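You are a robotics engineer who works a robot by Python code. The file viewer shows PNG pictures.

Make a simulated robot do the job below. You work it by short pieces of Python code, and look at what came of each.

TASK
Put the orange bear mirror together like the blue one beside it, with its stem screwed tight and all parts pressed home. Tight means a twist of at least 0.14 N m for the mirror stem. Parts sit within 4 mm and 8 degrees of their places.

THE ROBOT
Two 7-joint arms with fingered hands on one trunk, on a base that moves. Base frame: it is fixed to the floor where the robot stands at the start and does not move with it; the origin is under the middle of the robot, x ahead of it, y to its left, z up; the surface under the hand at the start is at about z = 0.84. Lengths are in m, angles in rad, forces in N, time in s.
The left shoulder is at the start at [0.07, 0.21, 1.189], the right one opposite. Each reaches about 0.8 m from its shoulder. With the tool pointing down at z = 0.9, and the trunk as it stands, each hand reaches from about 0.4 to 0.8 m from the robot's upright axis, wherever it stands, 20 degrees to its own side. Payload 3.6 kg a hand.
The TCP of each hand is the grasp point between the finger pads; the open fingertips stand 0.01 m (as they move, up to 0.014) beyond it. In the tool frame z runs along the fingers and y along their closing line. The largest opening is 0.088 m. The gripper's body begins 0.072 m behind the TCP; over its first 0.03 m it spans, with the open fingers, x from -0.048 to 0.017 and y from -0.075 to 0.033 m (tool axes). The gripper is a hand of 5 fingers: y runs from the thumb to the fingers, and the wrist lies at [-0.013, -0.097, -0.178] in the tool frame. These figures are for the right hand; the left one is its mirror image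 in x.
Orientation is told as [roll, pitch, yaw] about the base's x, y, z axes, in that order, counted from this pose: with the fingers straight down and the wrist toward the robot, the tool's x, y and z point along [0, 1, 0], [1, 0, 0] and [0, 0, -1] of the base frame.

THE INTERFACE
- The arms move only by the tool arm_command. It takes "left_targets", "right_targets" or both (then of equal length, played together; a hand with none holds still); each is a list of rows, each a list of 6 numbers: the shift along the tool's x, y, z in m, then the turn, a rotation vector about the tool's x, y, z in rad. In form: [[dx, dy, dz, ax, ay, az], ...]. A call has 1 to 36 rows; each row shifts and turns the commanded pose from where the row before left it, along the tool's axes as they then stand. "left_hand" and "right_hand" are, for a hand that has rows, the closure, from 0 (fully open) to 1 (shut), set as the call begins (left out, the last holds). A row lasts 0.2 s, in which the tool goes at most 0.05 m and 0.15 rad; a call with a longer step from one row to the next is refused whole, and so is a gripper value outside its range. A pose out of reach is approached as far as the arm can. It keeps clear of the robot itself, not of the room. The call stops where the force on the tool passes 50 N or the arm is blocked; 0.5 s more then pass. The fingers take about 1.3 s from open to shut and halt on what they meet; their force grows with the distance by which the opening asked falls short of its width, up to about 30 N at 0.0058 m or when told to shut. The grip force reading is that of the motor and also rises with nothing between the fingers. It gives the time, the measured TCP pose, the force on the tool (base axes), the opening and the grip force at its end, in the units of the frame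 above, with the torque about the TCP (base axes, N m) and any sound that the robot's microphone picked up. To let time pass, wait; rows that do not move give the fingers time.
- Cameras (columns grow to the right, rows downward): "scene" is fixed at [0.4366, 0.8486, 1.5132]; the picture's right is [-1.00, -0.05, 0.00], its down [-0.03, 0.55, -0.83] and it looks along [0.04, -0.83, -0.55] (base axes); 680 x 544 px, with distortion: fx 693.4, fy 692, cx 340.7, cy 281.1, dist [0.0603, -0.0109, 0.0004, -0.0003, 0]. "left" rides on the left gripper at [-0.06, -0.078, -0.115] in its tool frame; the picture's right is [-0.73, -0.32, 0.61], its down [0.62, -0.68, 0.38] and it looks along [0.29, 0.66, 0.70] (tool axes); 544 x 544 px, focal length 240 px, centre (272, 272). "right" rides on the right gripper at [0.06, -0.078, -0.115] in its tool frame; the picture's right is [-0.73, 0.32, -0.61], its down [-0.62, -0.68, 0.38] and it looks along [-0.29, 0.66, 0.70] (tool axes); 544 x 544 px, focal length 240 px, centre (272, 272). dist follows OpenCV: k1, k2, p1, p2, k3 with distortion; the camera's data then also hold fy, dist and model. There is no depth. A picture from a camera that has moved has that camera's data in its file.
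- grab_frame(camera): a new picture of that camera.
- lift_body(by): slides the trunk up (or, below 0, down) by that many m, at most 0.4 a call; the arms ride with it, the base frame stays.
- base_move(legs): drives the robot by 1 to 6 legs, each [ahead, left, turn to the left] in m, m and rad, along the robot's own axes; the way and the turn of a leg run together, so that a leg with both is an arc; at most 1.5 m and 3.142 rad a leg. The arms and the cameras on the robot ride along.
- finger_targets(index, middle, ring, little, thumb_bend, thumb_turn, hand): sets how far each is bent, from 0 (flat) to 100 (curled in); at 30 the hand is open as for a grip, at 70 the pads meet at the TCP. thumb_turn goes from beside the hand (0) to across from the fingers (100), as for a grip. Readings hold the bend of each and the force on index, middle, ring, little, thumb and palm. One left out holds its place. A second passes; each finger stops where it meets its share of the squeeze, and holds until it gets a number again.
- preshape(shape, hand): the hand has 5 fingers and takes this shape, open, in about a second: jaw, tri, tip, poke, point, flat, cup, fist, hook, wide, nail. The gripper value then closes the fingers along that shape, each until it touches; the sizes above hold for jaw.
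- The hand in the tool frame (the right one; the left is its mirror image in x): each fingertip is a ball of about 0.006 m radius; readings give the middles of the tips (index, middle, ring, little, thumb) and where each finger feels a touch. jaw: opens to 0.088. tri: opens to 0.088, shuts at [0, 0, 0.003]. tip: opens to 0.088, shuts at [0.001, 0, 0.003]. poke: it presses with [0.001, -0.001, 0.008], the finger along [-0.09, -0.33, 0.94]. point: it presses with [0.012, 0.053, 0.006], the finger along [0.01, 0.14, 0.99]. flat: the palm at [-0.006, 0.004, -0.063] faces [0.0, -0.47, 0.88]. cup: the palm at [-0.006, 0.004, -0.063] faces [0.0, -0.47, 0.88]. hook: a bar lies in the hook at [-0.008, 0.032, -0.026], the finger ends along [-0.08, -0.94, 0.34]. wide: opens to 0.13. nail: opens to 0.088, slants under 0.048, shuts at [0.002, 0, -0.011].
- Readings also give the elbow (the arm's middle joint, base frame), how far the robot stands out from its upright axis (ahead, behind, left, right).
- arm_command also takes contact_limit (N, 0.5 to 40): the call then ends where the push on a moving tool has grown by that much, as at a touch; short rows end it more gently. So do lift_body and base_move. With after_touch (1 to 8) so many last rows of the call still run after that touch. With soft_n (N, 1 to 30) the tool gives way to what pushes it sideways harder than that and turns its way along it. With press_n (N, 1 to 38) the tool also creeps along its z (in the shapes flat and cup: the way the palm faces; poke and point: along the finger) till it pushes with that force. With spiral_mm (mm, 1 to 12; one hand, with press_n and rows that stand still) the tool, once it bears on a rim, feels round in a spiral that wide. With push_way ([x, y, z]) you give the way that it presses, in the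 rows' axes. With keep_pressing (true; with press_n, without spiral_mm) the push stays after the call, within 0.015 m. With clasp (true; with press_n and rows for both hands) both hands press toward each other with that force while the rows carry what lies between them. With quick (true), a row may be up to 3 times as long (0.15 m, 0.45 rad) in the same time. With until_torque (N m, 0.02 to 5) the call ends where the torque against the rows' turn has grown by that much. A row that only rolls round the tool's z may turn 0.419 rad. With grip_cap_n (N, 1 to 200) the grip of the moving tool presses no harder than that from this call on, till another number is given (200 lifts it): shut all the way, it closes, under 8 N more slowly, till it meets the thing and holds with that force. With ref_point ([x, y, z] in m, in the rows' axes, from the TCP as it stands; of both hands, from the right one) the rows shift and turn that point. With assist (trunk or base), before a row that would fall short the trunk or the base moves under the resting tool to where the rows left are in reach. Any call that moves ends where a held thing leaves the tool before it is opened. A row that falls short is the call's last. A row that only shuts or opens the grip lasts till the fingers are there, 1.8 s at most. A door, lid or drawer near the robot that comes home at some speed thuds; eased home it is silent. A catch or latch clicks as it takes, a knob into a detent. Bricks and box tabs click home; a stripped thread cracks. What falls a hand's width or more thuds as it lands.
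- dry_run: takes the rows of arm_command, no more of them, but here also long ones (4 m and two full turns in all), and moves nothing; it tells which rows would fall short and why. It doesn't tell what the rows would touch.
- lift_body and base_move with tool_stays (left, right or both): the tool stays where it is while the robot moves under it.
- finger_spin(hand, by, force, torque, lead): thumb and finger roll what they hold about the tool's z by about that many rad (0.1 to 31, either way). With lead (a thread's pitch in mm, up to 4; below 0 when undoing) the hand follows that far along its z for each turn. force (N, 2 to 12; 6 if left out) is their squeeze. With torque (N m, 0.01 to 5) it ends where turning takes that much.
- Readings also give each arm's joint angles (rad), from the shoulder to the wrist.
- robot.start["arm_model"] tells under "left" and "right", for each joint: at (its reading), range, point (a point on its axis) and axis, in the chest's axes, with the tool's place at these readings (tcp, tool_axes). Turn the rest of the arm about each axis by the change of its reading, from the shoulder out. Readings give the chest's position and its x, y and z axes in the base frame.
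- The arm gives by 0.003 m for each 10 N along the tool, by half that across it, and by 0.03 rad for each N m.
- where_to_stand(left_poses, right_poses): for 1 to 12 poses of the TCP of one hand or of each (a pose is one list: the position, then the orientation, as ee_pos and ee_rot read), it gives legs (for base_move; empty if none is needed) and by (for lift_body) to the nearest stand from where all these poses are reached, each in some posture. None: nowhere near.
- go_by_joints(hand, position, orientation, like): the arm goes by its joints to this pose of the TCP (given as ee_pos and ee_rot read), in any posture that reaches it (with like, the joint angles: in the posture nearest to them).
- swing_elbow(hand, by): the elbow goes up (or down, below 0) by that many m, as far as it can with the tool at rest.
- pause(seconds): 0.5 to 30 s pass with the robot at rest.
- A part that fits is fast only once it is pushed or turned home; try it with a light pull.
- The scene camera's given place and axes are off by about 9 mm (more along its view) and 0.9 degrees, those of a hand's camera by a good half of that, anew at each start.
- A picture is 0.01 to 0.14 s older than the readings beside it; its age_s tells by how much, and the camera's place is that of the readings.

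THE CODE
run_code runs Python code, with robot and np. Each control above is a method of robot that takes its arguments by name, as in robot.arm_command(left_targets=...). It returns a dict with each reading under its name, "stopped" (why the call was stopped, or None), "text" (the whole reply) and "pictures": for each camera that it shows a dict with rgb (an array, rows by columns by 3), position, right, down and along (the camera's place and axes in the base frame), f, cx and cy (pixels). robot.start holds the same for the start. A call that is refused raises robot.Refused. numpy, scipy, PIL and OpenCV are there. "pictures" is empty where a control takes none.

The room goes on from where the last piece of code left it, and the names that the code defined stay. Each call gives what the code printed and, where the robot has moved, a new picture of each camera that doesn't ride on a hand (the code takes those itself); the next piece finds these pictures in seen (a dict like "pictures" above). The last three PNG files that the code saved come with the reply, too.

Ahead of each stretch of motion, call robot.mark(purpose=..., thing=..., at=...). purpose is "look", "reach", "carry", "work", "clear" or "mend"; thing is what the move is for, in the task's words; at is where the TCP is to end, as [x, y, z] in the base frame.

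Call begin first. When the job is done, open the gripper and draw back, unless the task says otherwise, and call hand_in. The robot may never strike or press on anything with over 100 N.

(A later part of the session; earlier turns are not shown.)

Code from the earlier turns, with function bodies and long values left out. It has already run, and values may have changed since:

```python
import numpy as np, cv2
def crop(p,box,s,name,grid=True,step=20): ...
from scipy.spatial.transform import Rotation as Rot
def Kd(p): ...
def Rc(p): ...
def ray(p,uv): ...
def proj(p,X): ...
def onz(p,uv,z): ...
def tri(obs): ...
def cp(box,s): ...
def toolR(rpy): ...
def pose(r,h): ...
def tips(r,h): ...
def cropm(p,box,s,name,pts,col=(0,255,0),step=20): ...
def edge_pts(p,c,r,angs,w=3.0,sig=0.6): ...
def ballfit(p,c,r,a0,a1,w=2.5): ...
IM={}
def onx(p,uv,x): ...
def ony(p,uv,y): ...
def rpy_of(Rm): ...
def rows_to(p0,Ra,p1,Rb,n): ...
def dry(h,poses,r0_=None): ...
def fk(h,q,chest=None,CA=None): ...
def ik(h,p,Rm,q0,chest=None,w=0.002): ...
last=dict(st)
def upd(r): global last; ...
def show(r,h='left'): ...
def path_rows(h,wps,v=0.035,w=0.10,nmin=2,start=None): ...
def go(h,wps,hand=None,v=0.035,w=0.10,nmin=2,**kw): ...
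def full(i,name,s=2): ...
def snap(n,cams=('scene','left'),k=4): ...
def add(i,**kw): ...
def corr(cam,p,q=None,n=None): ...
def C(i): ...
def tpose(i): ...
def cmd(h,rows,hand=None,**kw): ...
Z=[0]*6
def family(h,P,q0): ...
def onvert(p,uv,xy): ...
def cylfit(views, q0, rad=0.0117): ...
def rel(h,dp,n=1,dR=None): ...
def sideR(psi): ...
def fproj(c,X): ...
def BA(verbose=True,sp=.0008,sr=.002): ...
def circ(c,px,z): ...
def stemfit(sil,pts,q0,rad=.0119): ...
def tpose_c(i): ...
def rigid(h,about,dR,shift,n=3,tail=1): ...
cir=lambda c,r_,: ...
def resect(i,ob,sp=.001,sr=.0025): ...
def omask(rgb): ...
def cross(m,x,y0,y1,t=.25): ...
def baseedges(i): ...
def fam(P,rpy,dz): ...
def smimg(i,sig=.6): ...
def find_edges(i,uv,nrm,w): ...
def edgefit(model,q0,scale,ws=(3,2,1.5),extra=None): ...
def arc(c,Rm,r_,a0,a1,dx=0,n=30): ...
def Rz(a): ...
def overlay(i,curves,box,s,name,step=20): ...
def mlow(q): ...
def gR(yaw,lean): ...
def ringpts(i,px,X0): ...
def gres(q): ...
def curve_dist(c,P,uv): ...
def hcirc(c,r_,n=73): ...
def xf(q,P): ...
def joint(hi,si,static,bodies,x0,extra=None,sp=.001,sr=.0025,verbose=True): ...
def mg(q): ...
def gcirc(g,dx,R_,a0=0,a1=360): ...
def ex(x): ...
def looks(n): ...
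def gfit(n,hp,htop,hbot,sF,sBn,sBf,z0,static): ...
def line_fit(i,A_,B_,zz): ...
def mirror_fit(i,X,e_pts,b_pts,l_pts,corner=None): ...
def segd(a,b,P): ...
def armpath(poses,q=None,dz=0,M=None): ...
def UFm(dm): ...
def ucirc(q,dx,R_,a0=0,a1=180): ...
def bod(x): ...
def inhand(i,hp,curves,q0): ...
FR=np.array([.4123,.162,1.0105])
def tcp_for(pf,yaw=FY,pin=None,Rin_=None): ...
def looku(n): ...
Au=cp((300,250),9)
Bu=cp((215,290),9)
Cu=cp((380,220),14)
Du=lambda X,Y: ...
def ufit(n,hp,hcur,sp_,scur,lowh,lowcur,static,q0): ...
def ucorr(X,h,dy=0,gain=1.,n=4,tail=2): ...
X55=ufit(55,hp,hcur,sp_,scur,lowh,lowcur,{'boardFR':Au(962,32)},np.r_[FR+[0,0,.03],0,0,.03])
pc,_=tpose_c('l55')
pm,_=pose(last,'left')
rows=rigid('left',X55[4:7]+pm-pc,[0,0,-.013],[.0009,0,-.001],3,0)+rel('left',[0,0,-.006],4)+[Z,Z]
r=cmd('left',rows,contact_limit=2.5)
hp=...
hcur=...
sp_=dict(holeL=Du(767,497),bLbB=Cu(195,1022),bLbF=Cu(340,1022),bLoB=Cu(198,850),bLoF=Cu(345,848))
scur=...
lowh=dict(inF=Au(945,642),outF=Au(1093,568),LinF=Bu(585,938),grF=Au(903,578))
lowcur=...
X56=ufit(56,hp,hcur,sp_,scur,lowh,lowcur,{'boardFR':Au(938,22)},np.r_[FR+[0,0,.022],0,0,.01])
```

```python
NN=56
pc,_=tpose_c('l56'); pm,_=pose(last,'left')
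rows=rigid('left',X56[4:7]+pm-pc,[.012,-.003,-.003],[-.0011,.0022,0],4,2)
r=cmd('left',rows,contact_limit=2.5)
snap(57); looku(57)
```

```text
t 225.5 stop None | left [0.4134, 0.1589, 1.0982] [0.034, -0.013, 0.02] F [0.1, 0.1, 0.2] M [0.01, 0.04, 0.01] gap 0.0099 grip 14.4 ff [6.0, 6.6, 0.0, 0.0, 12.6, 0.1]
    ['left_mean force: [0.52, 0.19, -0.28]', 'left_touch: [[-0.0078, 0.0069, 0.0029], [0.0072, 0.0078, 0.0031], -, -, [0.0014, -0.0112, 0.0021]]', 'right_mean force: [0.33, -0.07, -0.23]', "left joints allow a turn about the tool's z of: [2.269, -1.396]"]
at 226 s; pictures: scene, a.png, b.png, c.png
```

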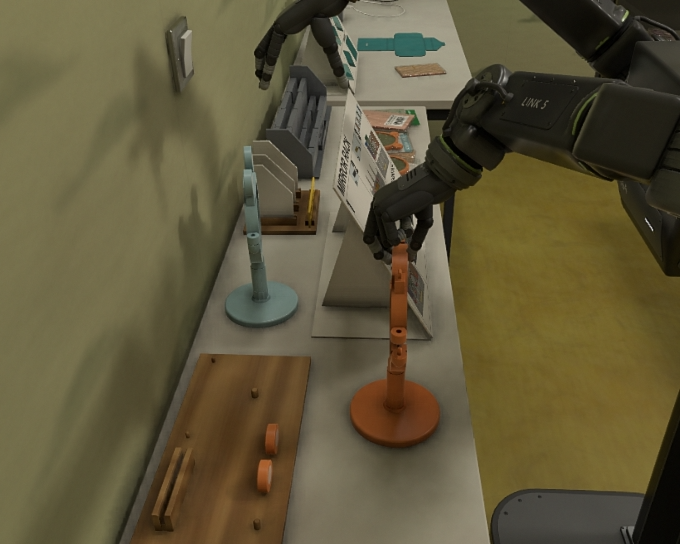

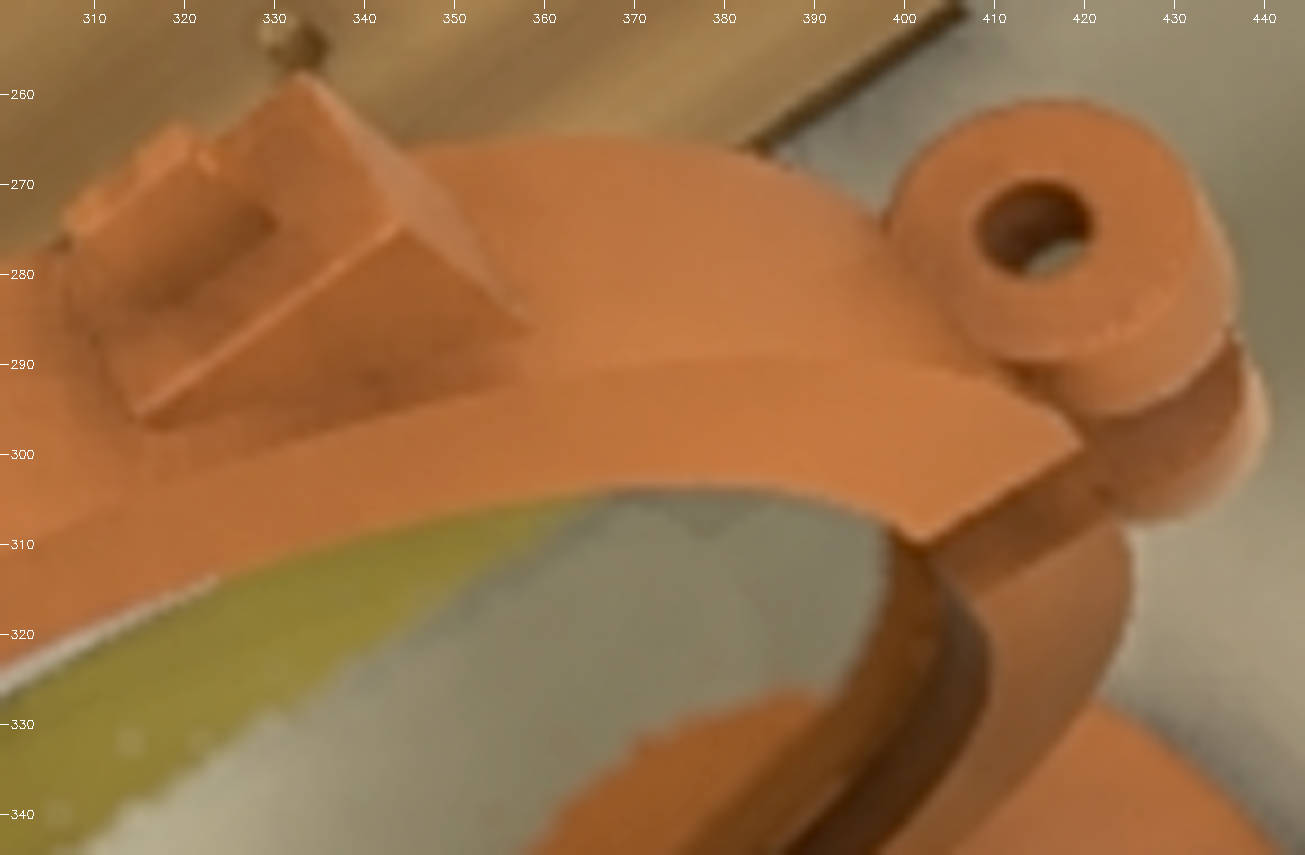

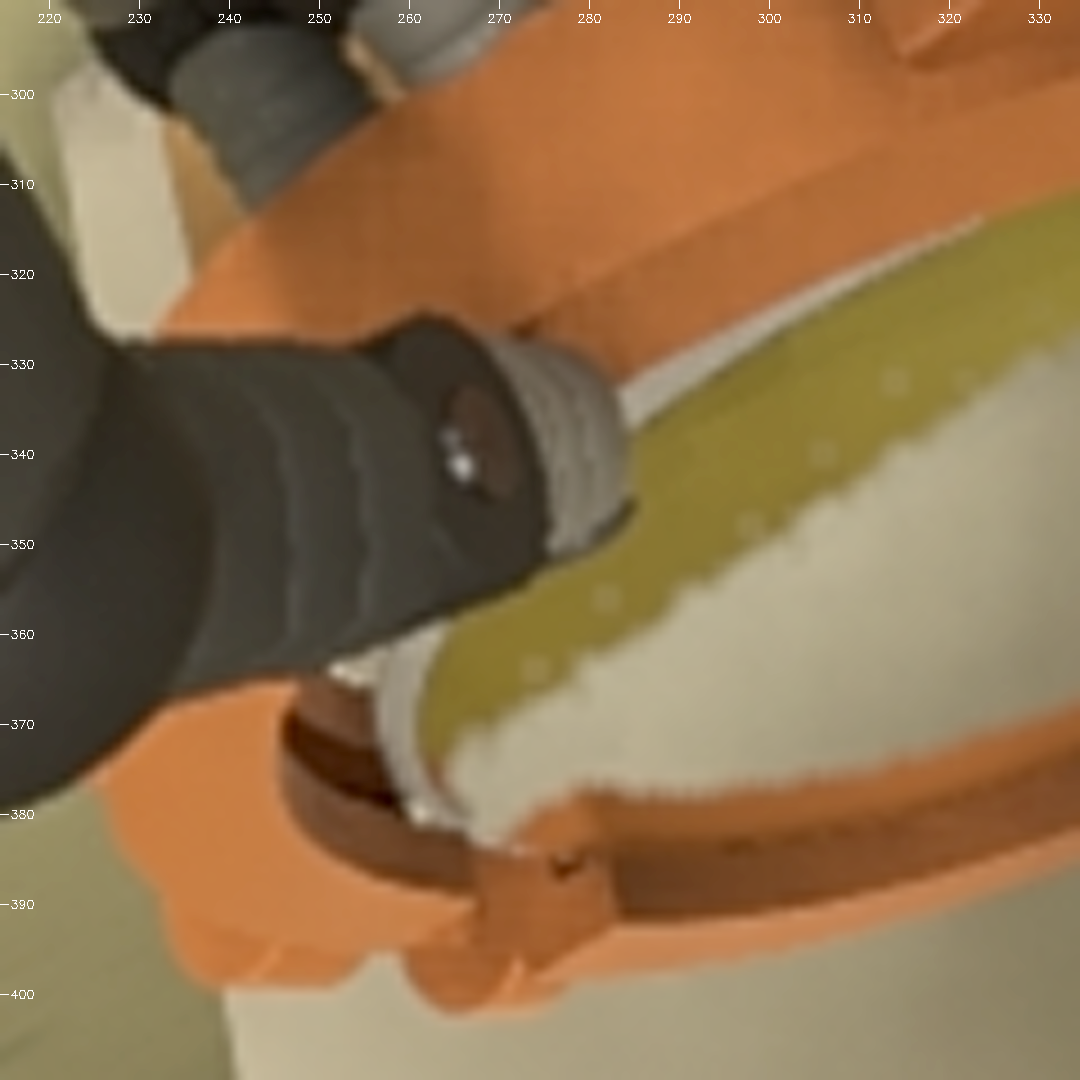

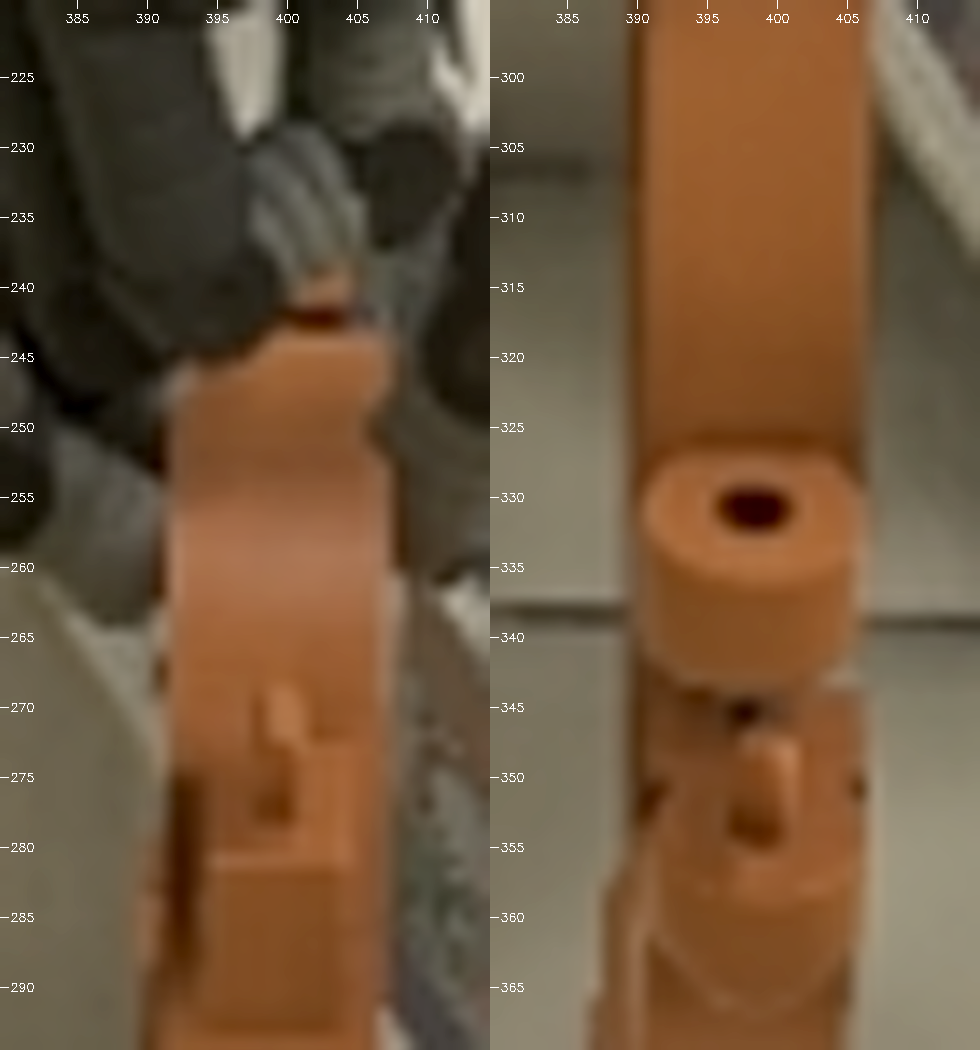

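```python
hp=dict(holeR=Au(1034,228),inF=Au(925,545),outF=Au(1085,443),bRoB=Au(305,70),bRoF=Au(401,228),bRiF=Au(137,414),bRbF=Au(535,328),TRoB=Au(183,123))
hcur=[(-.0089,.0575,[Au(*u) for u in[(200,582),(400,522),(700,484),(820,500)]]+[Bu(*u) for u in [(900,245),(1050,195),(310,835),(380,873)]]),(.0089,.0695,[Au(*u) for u in[(550,134),(700,142),(820,181)]]+[Bu(*u) for u in[(165,315),(285,181),(480,48)]]),(-.0089,.0695,[Au(*u) for u in[(550,375),(700,356),(850,355)]]+[Bu(*u) for u in[(560,303),(700,225)]])]
sp_=dict(holeL=Du(755,508),bLbB=Cu(200,1032),bLbF=Cu(343,1032),bLoB=Cu(207,862),bLoF=Cu(350,860))
scur=[(.0089,.0695,[Cu(168,480),Cu(168,600),Cu(165,850),Cu(160,1000),Du(645,150)]),(-.0089,.0695,[Cu(390,480),Cu(392,620),Cu(390,900),Du(874,100),Du(868,300)])]
lowh=dict(inF=Au(975,600),outF=Au(1120,523),LinF=Bu(618,918))
lowcur=[(-.0089,.0575,[Bu(750,917),Bu(900,893),Bu(1050,847),Au(990,680),Au(955,770)]),(-.0089,.0695,[Au(1133,580),Au(1098,690),Bu(750,962),Bu(950,913)])]
X57=ufit(57,hp,hcur,sp_,scur,lowh,lowcur,{},np.r_[FR+[0,0,.022],0,0,.0])
print(last['left_fingertips'])
```

```text
cam [ 0.0001  0.0012 -0.0005 -0.0006 -0.0011 -0.0042] 
res [[-0.6, 0.8], [-0.5, -0.6], [0.7, 0.7], [0.4, -0.1], [-0.2, 0.2], [-0.0, -0.0], [0.1, 0.0], [-0.2, -0.1], [0.2, -0.4, -0.4, 0.3, -0.0], [0.3, 0.1, -0.2, -0.4], [0.4, -0.0], [-0.7, -0.4], [-0.1, -0.0], [-0.2, 0.0], [-0.1, -0.7], [0.2, -0.2], [0.1, 0.3], [-0.2, -0.3], [-0.4, -0.3, 0.1, 0.5, -0.6, -0.2, 0.1, 0.4], [-0.3, -0.3, 0.3, -0.0, -0.7, 0.2], [-0.2, -0.1, -0.0, 0.5, 0.1], [-0.3, 0.1], [0.0, -0.2], [0.0, 0.0], [-0.3, -0.1], [-0.2, 0.3], [-0.5, -0.2, -0.0, -0.1, -0.2], [0.0, 0.2, 0.4, 0.2, 0.1], [0.1, -0.1, -0.2, -0.0]]
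sd [0.0002 0.0003 0.0003 0.0018 0.0002 0.0004 0.0004 0.0032 0.0036 0.0027]
low [0.4121 0.1619 1.0106 0.0048] up [ 0.4114  0.1607  1.0328 -0.0235  0.0087 -0.026 ] rot deg rel [-1.3443  0.4973 -1.7686]
far end [-0.0025 -0.0012  0.0235]
near end [ 0.001  -0.0013  0.0208]
far hole [-0.0031 -0.0012  0.0239]
near hole [ 0.0016 -0.0013  0.0204]
top [-0.0002  0.0001  0.0221]
[[-0.0084, 0.009, 0.003], [0.0076, 0.0105, 0.0033], [0.021, -0.0044, -0.0544], [0.0304, -0.0047, -0.0591], [0.0007, -0.0127, 0.0015]]
at 226 s; pictures: none, as the robot has not moved
```

```python
m57=mirror_fit('l57',X57,[Bu(450,755),Bu(560,675),Bu(700,580),Bu(850,480),Bu(1000,382),Au(350,660),Au(450,590),Au(590,503)],[Au(535,845),Au(600,778),Au(680,715),Au(790,692)],[Bu(680,797),Bu(800,785),Bu(950,750),Bu(1060,710),Au(886,560),Au(868,640)],Bu(580,782))
m56=mirror_fit('l56',X56,[Bu(440,735),Bu(560,657),Bu(700,568),Bu(850,472),Bu(1000,378),Au(350,655),Au(450,590),Au(555,525)],[Au(525,845),Au(590,785),Au(680,730),Au(790,712)],[Bu(680,806),Bu(800,795),Bu(950,755),Bu(1060,715),Au(862,570),Au(850,660)],Bu(530,805))
m55=mirror_fit('l55',X55,[Bu(480,712),Bu(560,662),Bu(700,572),Bu(850,477),Bu(1000,383),Au(350,668),Au(450,603),Au(560,540)],[Au(540,845),Au(600,785),Au(690,730),Au(800,714)],[Bu(700,788),Bu(800,782),Bu(950,748),Bu(1060,710),Au(885,570),Au(872,660)],Bu(595,778))
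crop(IM['l57'][1],(238,355,290,400),22,'a.png',step=10);crop(IM['l56'][1],(238,355,290,400),22,'b.png',step=10);None
```

```text
[array([ 0. ,  0.4,  0.4,  0.1, -0.3, -0. ,  0.1, -0.7]), array([ 0.3,  0.2, -0.5, -0. ]), array([ 0.5,  0.4,  0.3, -0.1, -0.5, -0.2]), array([0.2, 0.3])]
face offset -0.002139602591317632 yaw rel 0.11210220934688819 lean 0.8067100748236413 near -0.0022521043687997637 far -0.0020271008138355003
[array([ 0.5,  0.4,  0.1, -0.1, -0.6,  0.1,  0.1, -0.3]), array([ 0.4,  0.3, -0.2,  0.1]), array([ 0. ,  0.4, -0.1, -0.3, -0.5, -0.2]), array([ 2.1, -0.7])]
face offset -0.001956632341772794 yaw rel -0.12280953500963361 lean 0.9437251585867282 near -0.0018333850742940161 far -0.0020798796092515717
[array([ 0.4,  0.3,  0.2,  0.1, -0.1, -0. ,  0. , -0.7]), array([ 0.4,  0.1, -0.2,  0.3]), array([ 0.3,  0.4,  0. , -0.4, -0.6, -0.3]), array([-0.2, -0.2])]
face offset -0.00202629357755247 yaw rel -0.11554110493646287 lean 1.037211581659193 near -0.0019103406471567908 far -0.0021422465079481492
at 226 s; pictures: a.png, b.png
```

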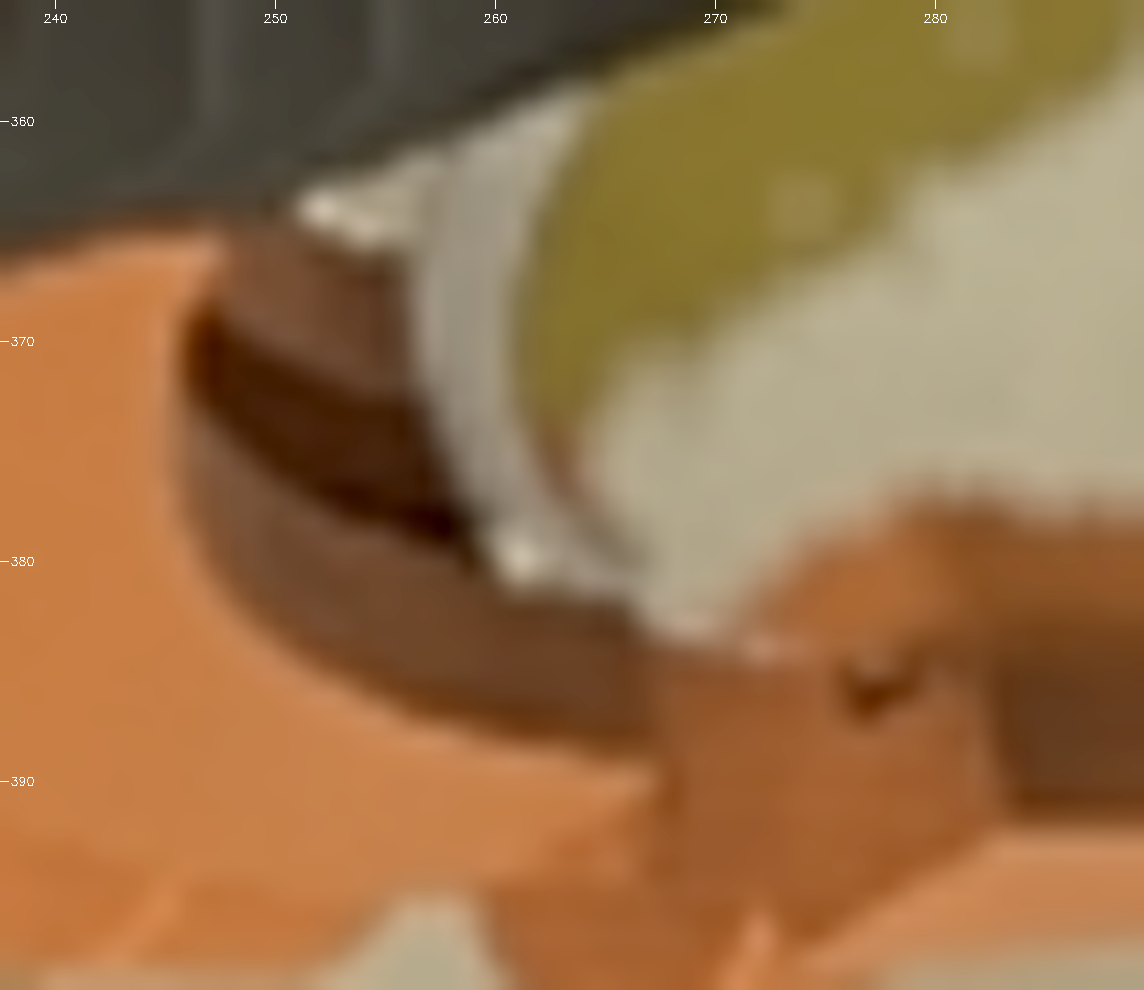

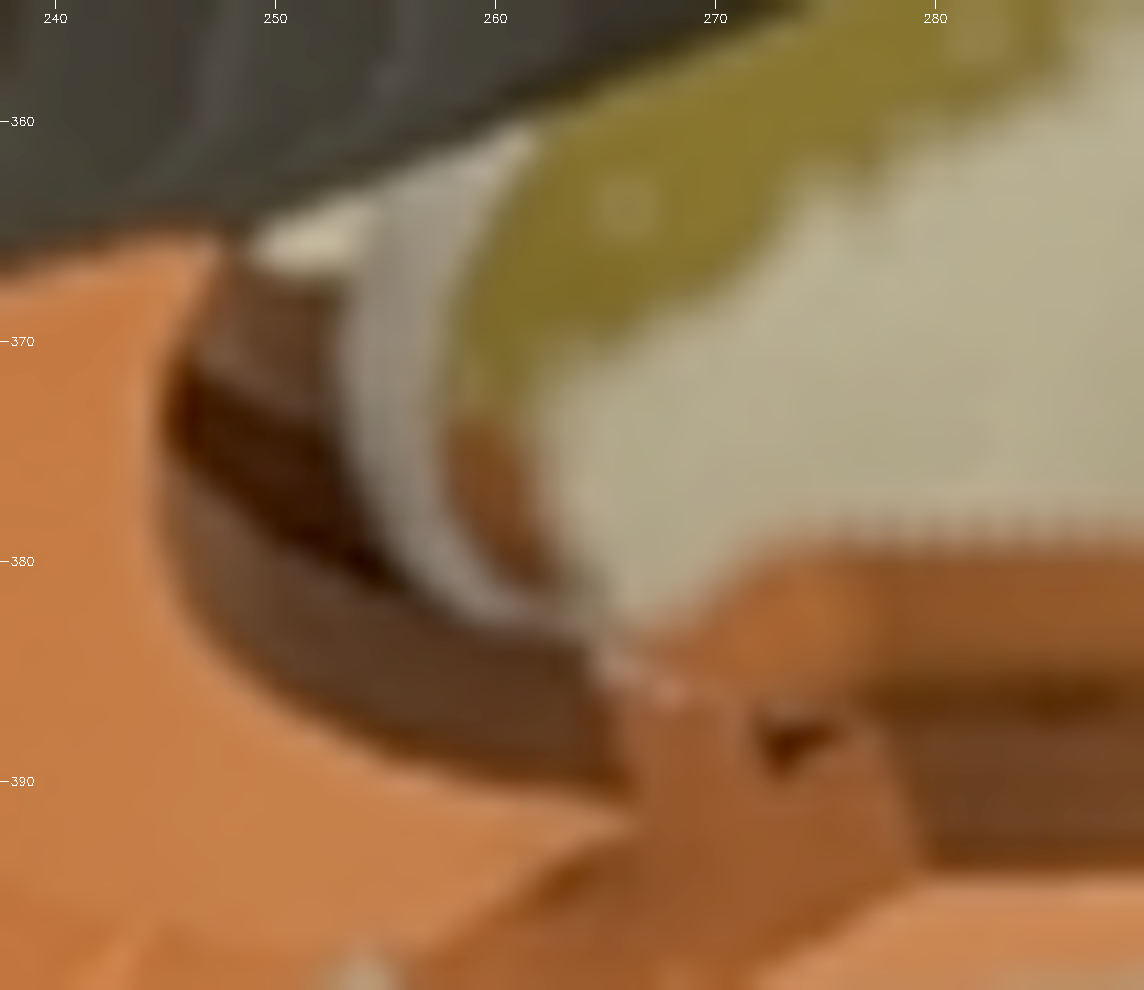

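```python
NN=57
pc,_=tpose_c('l57'); pm,Rm=pose(last,'left')
rows=rigid('left',X57[4:7]+pm-pc,[.018,0,0],[0,.0013,-.007],5,0)+rigid('left',X57[4:7]+pm-pc,[0,0,.012],[.0013,0,-.001],5,2)
r=cmd('left',rows,contact_limit=3)
snap(58); looku(58)
```

```text
t 228.1 stop None | left [0.4156, 0.1596, 1.091] [0.048, -0.016, 0.031] F [-0.7, 0.3, -0.2] M [0.02, 0.0, 0.01] gap 0.0086 grip 14.6 ff [5.9, 6.4, 0.1, 0.0, 12.5, 0.0]
    ['left_mean force: [-0.16, 0.09, -0.15]', 'left_touch: [[-0.0073, 0.0071, 0.0031], [0.0078, 0.0067, 0.0031], -, -, [-0.0007, -0.0112, 0.002]]', 'right_mean force: [0.28, 0.31, -0.2]', "left joints allow a turn about the tool's z of: [2.443, -1.396]"]
at 228 s; pictures: scene, a.png, b.png, c.png
```

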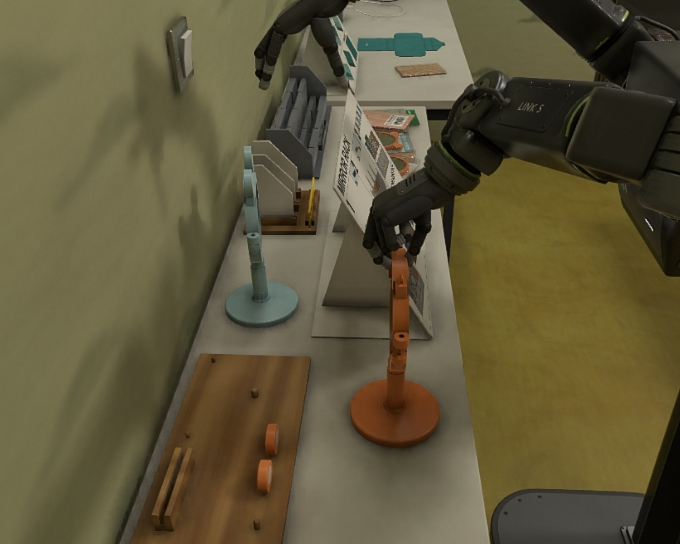

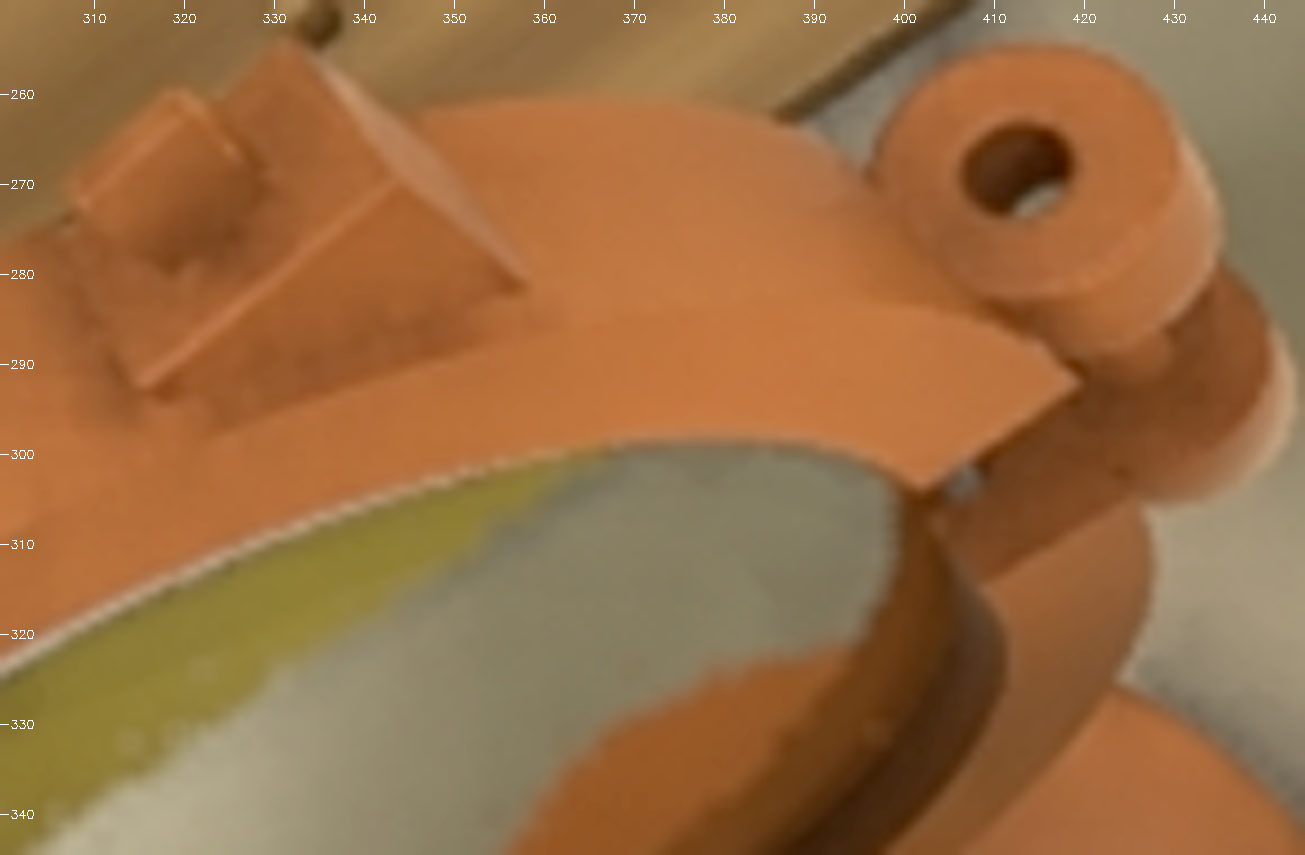

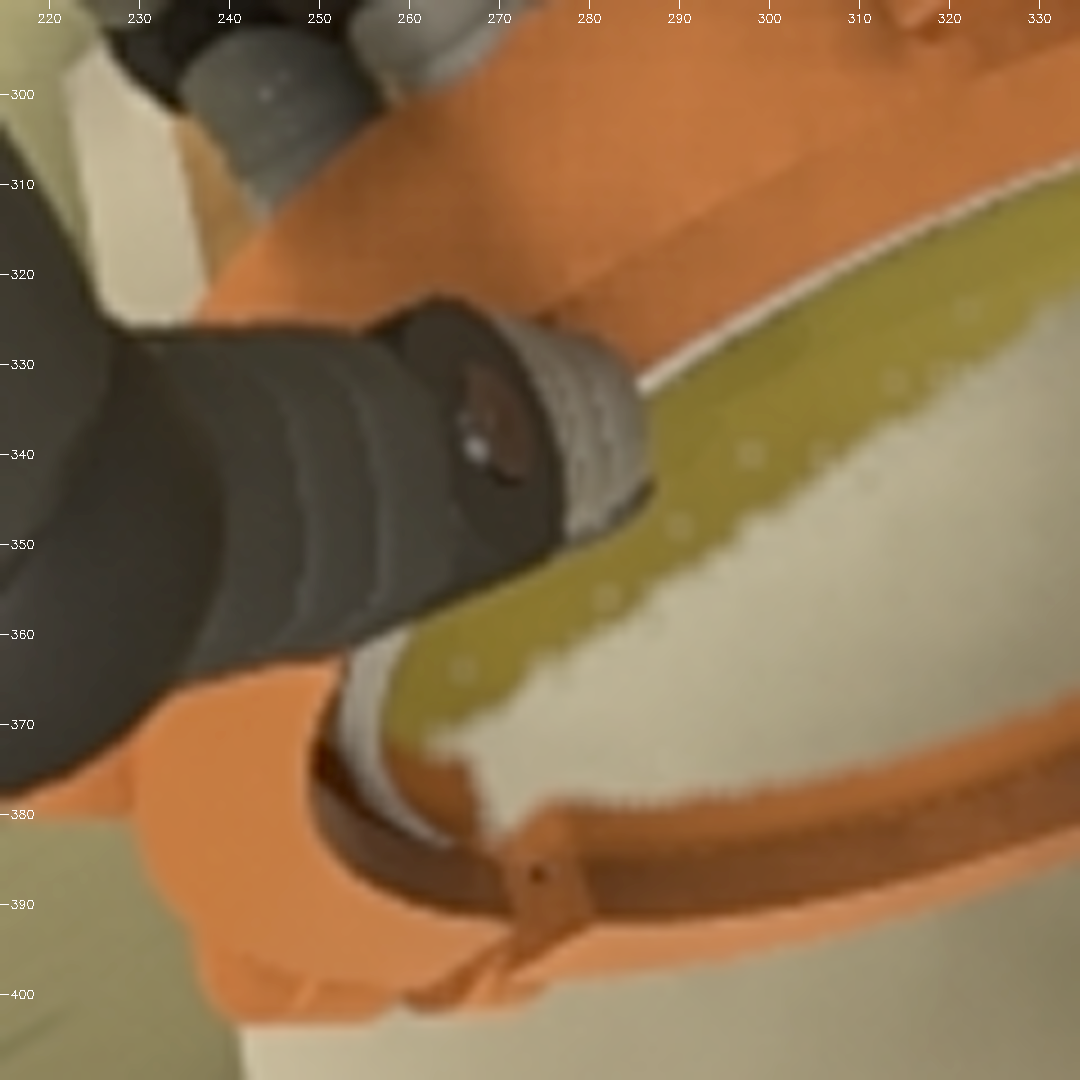

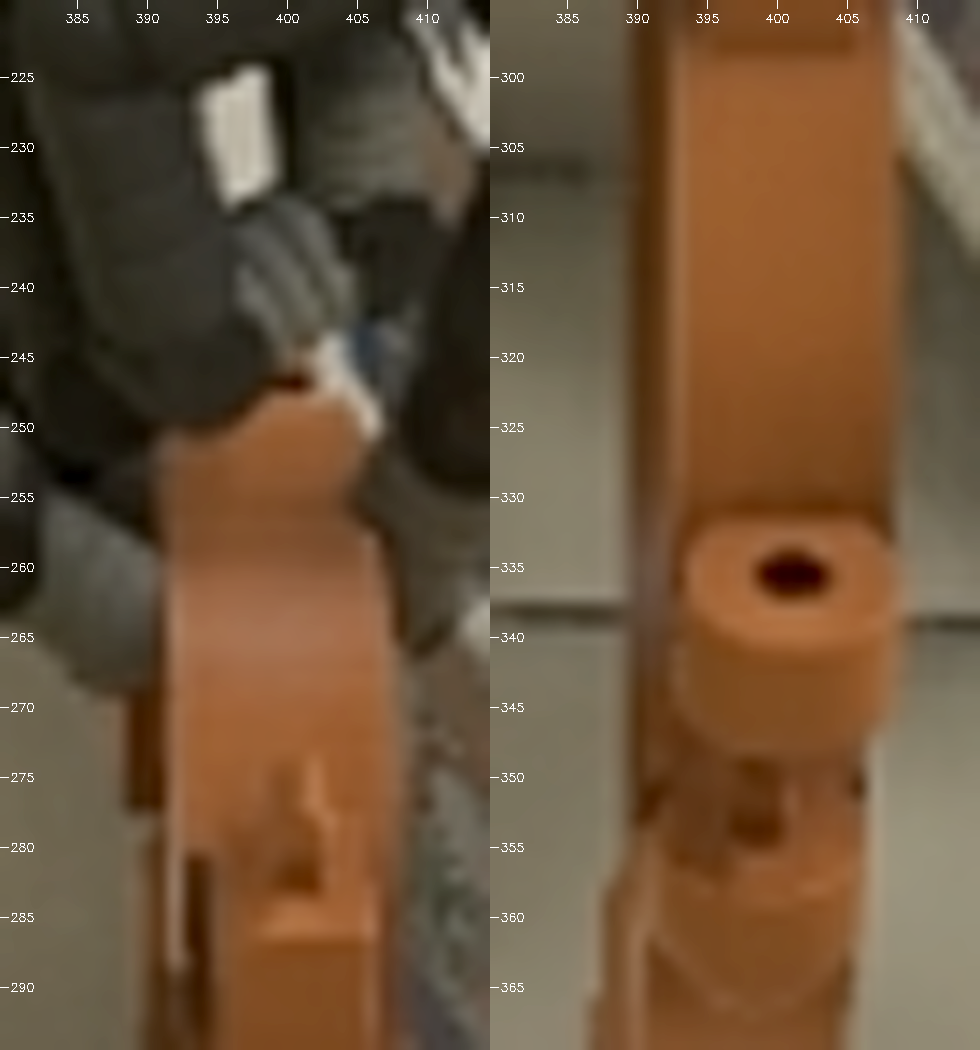

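```python
hp=dict(holeR=Au(1018,168),inF=Au(922,490),outF=Au(1083,381),bRoB=Au(292,36),bRoF=Au(395,178),bRiF=Au(138,386),bRbF=Au(533,290),TRoB=Au(178,88))
hcur=[(-.0089,.0575,[Au(*u) for u in[(200,560),(400,487),(700,437),(820,445)]]+[Bu(*u) for u in [(900,230),(1050,165),(340,858),(420,905)]]),(.0089,.0695,[Au(*u) for u in[(550,97),(700,102),(820,137)]]+[Bu(*u) for u in[(200,305),(300,187),(480,62)]]),(-.0089,.0695,[Au(*u) for u in[(550,328),(700,303),(850,297)]]+[Bu(*u) for u in[(600,280),(700,215)]])]
sp_=dict(holeL=Du(792,573),bLbB=Du(715,57),bLbF=Du(855,55),bLoB=Cu(228,938),bLoF=Cu(372,935))
scur=[(.0089,.0695,[Cu(164,560),Cu(167,700),Cu(168,850),Cu(170,1000),Du(668,150)]),(-.0089,.0695,[Cu(380,560),Cu(396,700),Cu(408,900),Du(900,150),Du(897,350)])]
lowh=dict(inF=Au(980,585),outF=Au(1135,490),LinF=Bu(592,917))
lowcur=[(-.0089,.0575,[Bu(750,915),Bu(900,885),Bu(1050,832),Au(1008,660),Au(975,750)]),(-.0089,.0695,[Au(1155,560),Au(1125,665),Bu(750,957),Bu(950,902)])]
X58=ufit(58,hp,hcur,sp_,scur,lowh,lowcur,{},np.r_[FR+[0,0,.016],0,0,.02])
m58=mirror_fit('l58',X58,[Bu(440,738),Bu(560,655),Bu(700,560),Bu(850,450),Bu(1000,345),Au(300,665),Au(450,565),Au(600,462)],[Au(520,840),Au(590,745),Au(700,678),Au(820,650)],[Bu(680,803),Bu(800,785),Bu(950,742),Bu(1060,695),Au(897,540),Au(872,620)],Bu(545,795))
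print(last['left_fingertips'])
```

```text
cam [-0.0008  0.0011  0.0009 -0.0033 -0.0011 -0.0005] 
res [[-0.1, 0.0], [-0.2, 0.2], [0.9, 0.6], [0.3, -0.2], [-0.3, 0.1], [-0.1, -0.1], [0.0, -0.0], [-0.3, -0.2], [-0.1, -0.2, 0.4, -0.1, -0.3], [0.2, -0.1, -0.3, 0.1], [0.3, 0.0], [-0.1, -0.1], [-0.4, 0.0], [-0.2, -0.0], [0.1, -0.0], [0.7, -0.4], [0.1, -0.5], [-0.5, -0.1], [-0.4, -0.4, 0.2, 0.1, -0.3, -0.5, -0.0, 0.0], [0.0, -0.1, -0.1, 0.0, -0.5, 1.4], [-0.2, -0.1, -0.1, 0.6, 0.2], [-0.3, 0.5], [-0.1, -0.2], [-0.0, -0.1], [-0.0, 0.0], [-0.0, 0.2], [-0.2, -0.5, -0.8, -0.9, -0.5], [-0.0, 0.4, 0.6, 0.3, 0.1], [0.1, -0.2, -0.1, -0.1]]
sd [0.0002 0.0003 0.0003 0.0017 0.0002 0.0004 0.0004 0.0031 0.0034 0.0026]
low [0.4122 0.1618 1.0106 0.0046] up [ 0.4127  0.1603  1.025  -0.0207  0.0016  0.0324] rot deg rel [-1.1839  0.0939  1.5902]
far end [ 0.0021 -0.0015  0.0156]
near end [-0.0011 -0.0016  0.0132]
far hole [ 0.0026 -0.0015  0.016 ]
near hole [-0.0016 -0.0016  0.0128]
top [ 0.0006 -0.0003  0.0144]
[array([ 0.4,  0.3, -0. ,  0.4,  0.3, -0.2, -0.8, -1. ]), array([ 0.3, -0.3, -0.4, -0.2]), array([ 0.8,  0.6,  0.1, -0.7, -0.2, -0.4]), array([ 1.8, -0.2])]
face offset -0.0025310756961329007 yaw rel 0.39023220174868645 lean 0.27962311295741404 near -0.0029226988102826284 far -0.002139452581983173
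[[-0.0077, 0.0081, 0.0028], [0.0075, 0.0098, 0.0029], [0.021, -0.0044, -0.0544], [0.0304, -0.0047, -0.0591], [-0.001, -0.0137, 0.0039]]
at 228 s; pictures: none, as the robot has not moved
```

```python
NN=58
pc,_=tpose_c('l58'); pm,Rm=pose(last,'left')
rows=rigid('left',X58[4:7]+pm-pc,[0,0,-.03],[-.0003,.0005,0],8,2)
r=cmd('left',rows,contact_limit=3)
print(last['left_fingertips'])
snap(59); looku(59)
```

```text
t 230.3 stop None | left [0.4153, 0.1621, 1.0903] [0.052, -0.015, 0.006] F [-0.3, 0.9, -0.4] M [0.01, 0.04, -0.01] gap 0.0086 grip 14.1 ff [4.9, 7.2, 0.1, 0.1, 12.1, 0.1]
    ['left_mean force: [0.32, 0.01, -0.62]', 'left_touch: [[-0.0075, 0.0075, 0.0027], [0.0073, 0.0068, 0.0029], -, -, [-0.0003, -0.011, 0.0022]]', 'right_mean force: [-0.03, -0.71, -0.29]', "left joints allow a turn about the tool's z of: [2.269, -1.571]"]
[[-0.0072, 0.0084, 0.0039], [0.0075, 0.0098, 0.0029], [0.021, -0.0044, -0.0544], [0.0304, -0.0047, -0.0591], [0.0001, -0.0118, 0.0022]]
at 230 s; pictures: scene, a.png, b.png, c.png
```

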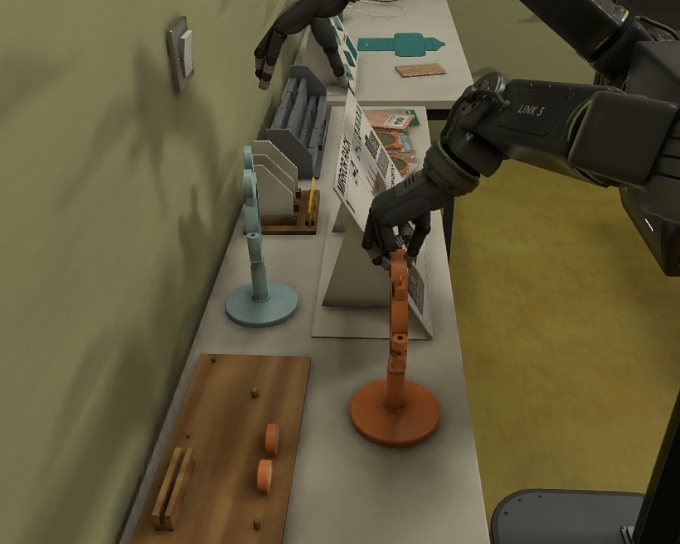

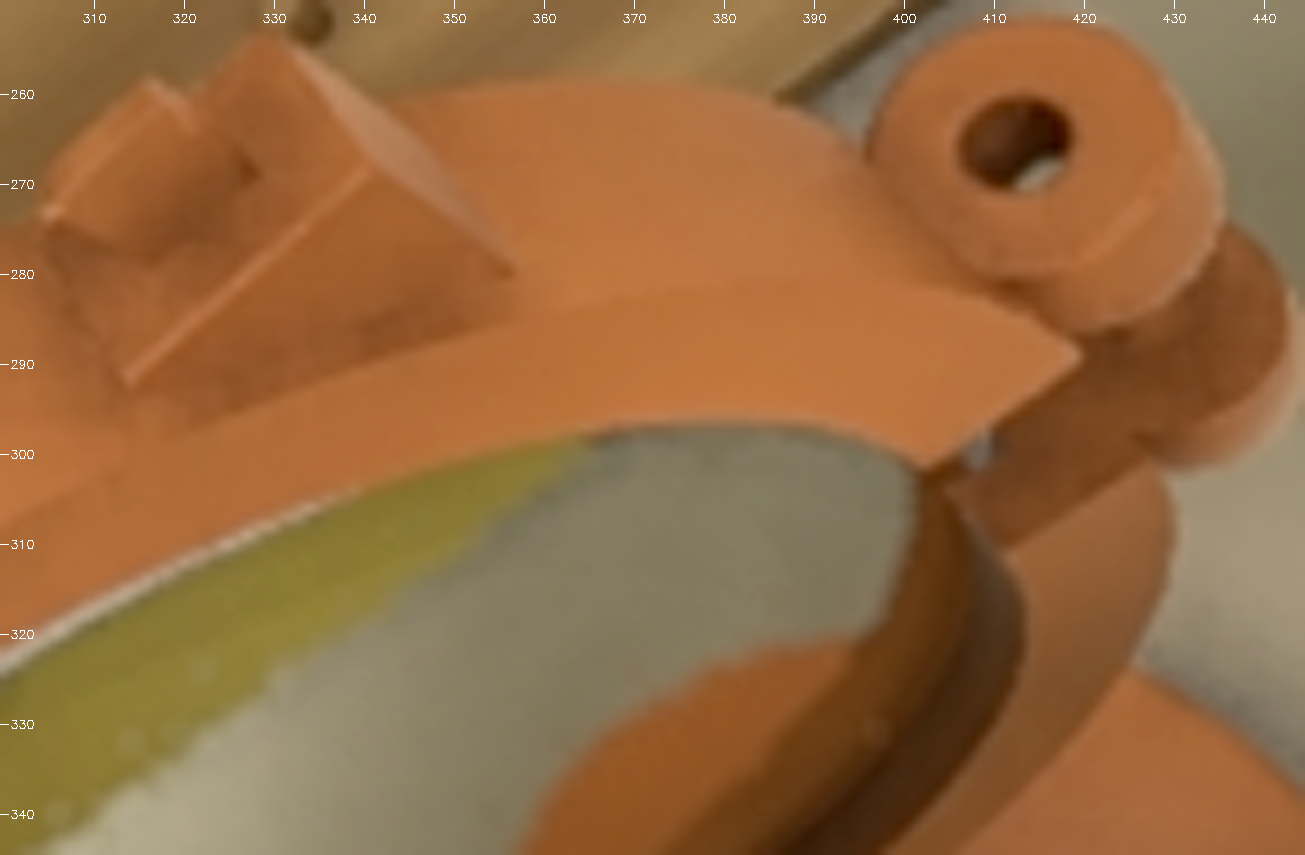

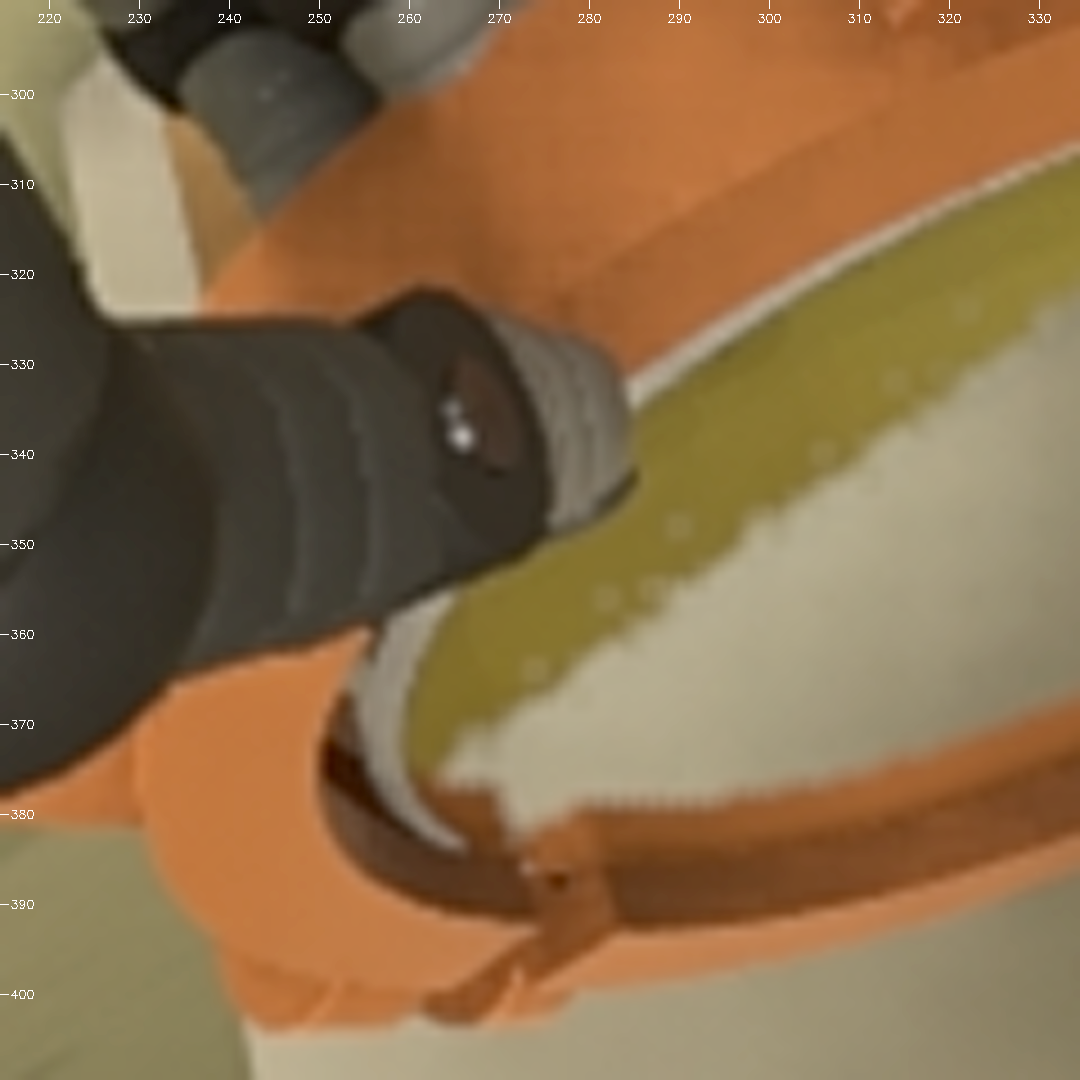

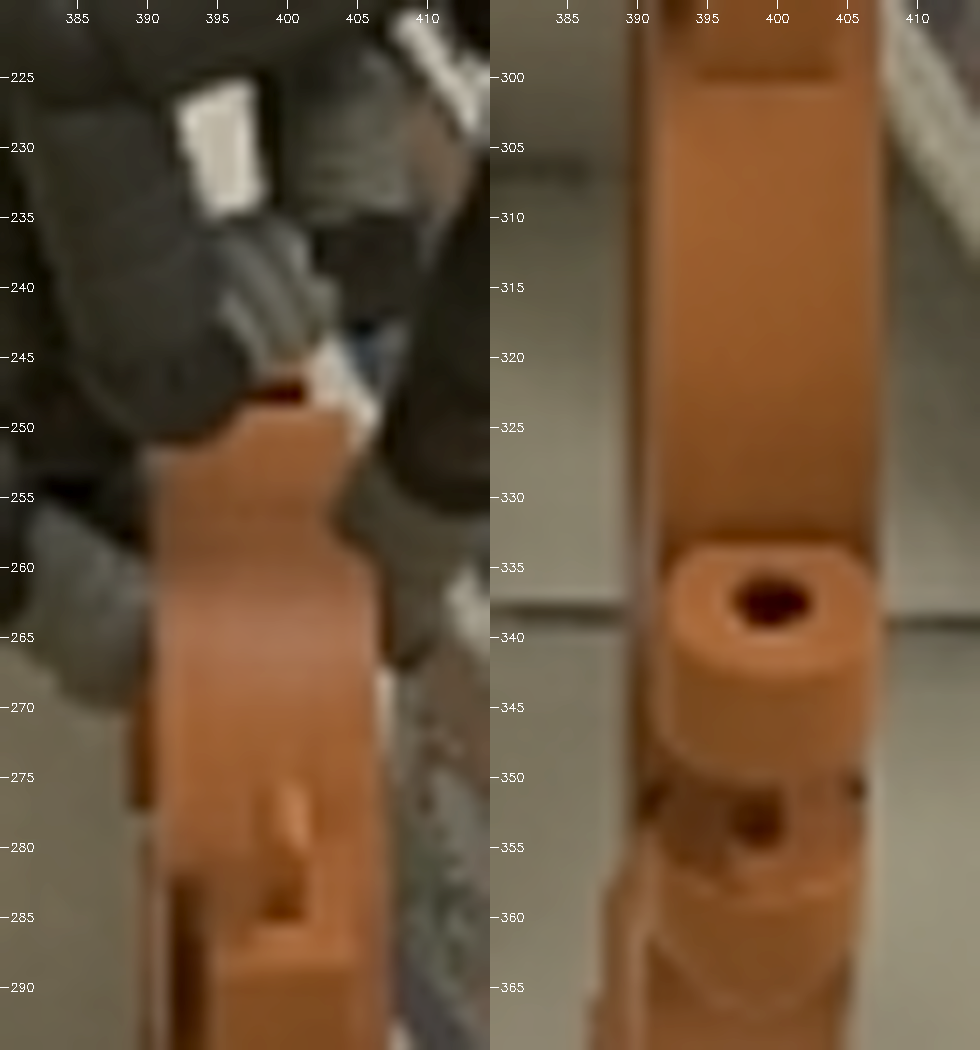

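```python
hp=dict(holeR=Au(1016,143),inF=Au(927,472),outF=Au(1085,355),bRoB=Au(275,28),bRoF=Au(372,165),bRiF=Au(124,382),bRbF=Au(520,273),TRoB=Au(152,78))
hcur=[(-.0089,.0575,[Au(*u) for u in[(200,548),(400,472),(700,420),(820,427)]]+[Bu(*u) for u in [(900,218),(1050,150),(350,856),(430,905)]]),(.0089,.0695,[Au(*u) for u in[(550,77),(700,82),(820,117)]]+[Bu(*u) for u in[(205,298),(300,192),(480,58)]]),(-.0089,.0695,[Au(*u) for u in[(550,310),(700,284),(850,277)]]+[Bu(*u) for u in[(600,268),(700,200)]])]
sp_=dict(holeL=Du(771,601),bLbB=Du(692,85),bLbF=Du(838,83),bLoB=Cu(212,965),bLoF=Cu(355,963))
scur=[(.0089,.0695,[Cu(154,560),Cu(155,700),Cu(155,850),Cu(155,1000),Du(650,150)]),(-.0089,.0695,[Cu(378,600),Cu(383,700),Cu(390,900),Du(882,150),Du(880,350)])]
lowh=dict(inF=Au(1003,553),outF=Au(1157,455),LinF=Bu(615,925))
lowcur=[(-.0089,.0575,[Bu(750,922),Bu(900,888),Bu(1050,835),Au(1026,640),Au(995,725)]),(-.0089,.0695,[Au(1176,530),Au(1143,635),Bu(750,963),Bu(950,905)])]
X59=ufit(59,hp,hcur,sp_,scur,lowh,lowcur,{},np.r_[FR+[0,0,.016],0,0,.02])
m59=mirror_fit('l59',X59,[Bu(455,745),Bu(560,670),Bu(700,565),Bu(850,452),Bu(1000,345),Au(300,660),Au(450,555),Au(600,452)],[Au(522,835),Au(590,740),Au(700,668),Au(820,636)],[Bu(680,806),Bu(800,788),Bu(950,742),Bu(1060,693),Au(915,510),Au(890,600)],Bu(578,798))
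pt,Rt=tpose_c('l59'); Rq=Rot.from_rotvec(X59[7:10]).as_matrix()
print('tips in frame',(np.array(last['left_fingertips'])@Rt.T+pt-X59[4:7])@Rq)
```

```text
cam [ 0.0003  0.0008 -0.0005 -0.0037  0.0003 -0.0009] 
res [[-0.1, 0.0], [-0.3, 0.0], [1.1, 0.2], [0.3, -0.2], [-0.3, 0.1], [-0.2, -0.1], [-0.0, -0.0], [-0.3, -0.1], [-0.3, -0.0, 0.5, 0.1, -0.3], [0.0, -0.0, -0.1, 0.4], [0.3, -0.0], [-0.1, -0.5], [-0.2, 0.1], [-0.7, -0.4], [0.3, 0.0], [0.5, -0.7], [0.1, -0.2], [-0.3, 0.0], [-0.4, -0.4, 0.2, 0.3, -0.4, -0.7, 0.1, -0.1], [-0.3, -0.3, -0.1, -0.0, 0.2, 1.8], [-0.2, -0.1, -0.0, 0.4, -0.2], [-0.1, 0.5], [0.3, -0.2], [0.0, -0.1], [-0.2, 0.2], [-0.1, 0.3], [-0.1, -0.3, -0.6, -0.8, -0.5], [0.5, 0.5, 0.5, 0.3, 0.1], [0.2, -0.1, -0.1, -0.2]]
sd [0.0002 0.0003 0.0003 0.0017 0.0002 0.0004 0.0004 0.003  0.0035 0.0026]
low [0.4122 0.1619 1.0107 0.0042] up [ 0.4131  0.1617  1.0249 -0.0396  0.0088  0.0192] rot deg rel [-2.2686  0.5054  0.8622]
far end [ 0.0017 -0.0002  0.0165]
near end [-0.     -0.0003  0.0119]
far hole [ 0.002  -0.0002  0.0172]
near hole [-0.0003 -0.0004  0.0112]
top [0.0014 0.0021 0.0142]
[array([ 0.2,  0. ,  0.2,  0.4,  0.2, -0.1, -0.6, -1.2]), array([ 0.2, -0.3, -0.3, -0.1]), array([ 0.8,  0.5, -0.1, -1. , -0.2, -0.2]), array([ 0.4, -0.1])]
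face offset -0.002576543191738177 yaw rel 0.3389405385702732 lean 0.23061613481262938 near -0.002916691822813888 far -0.002236394560662466
tips in frame [[ 0.0096 -0.0096  0.0608]
 [ 0.0112  0.0049  0.0632]
 [-0.0041  0.0132  0.1212]
 [-0.0044  0.0221  0.1268]
 [-0.0105 -0.0023  0.0628]]
at 230 s; pictures: none, as the robot has not moved
```

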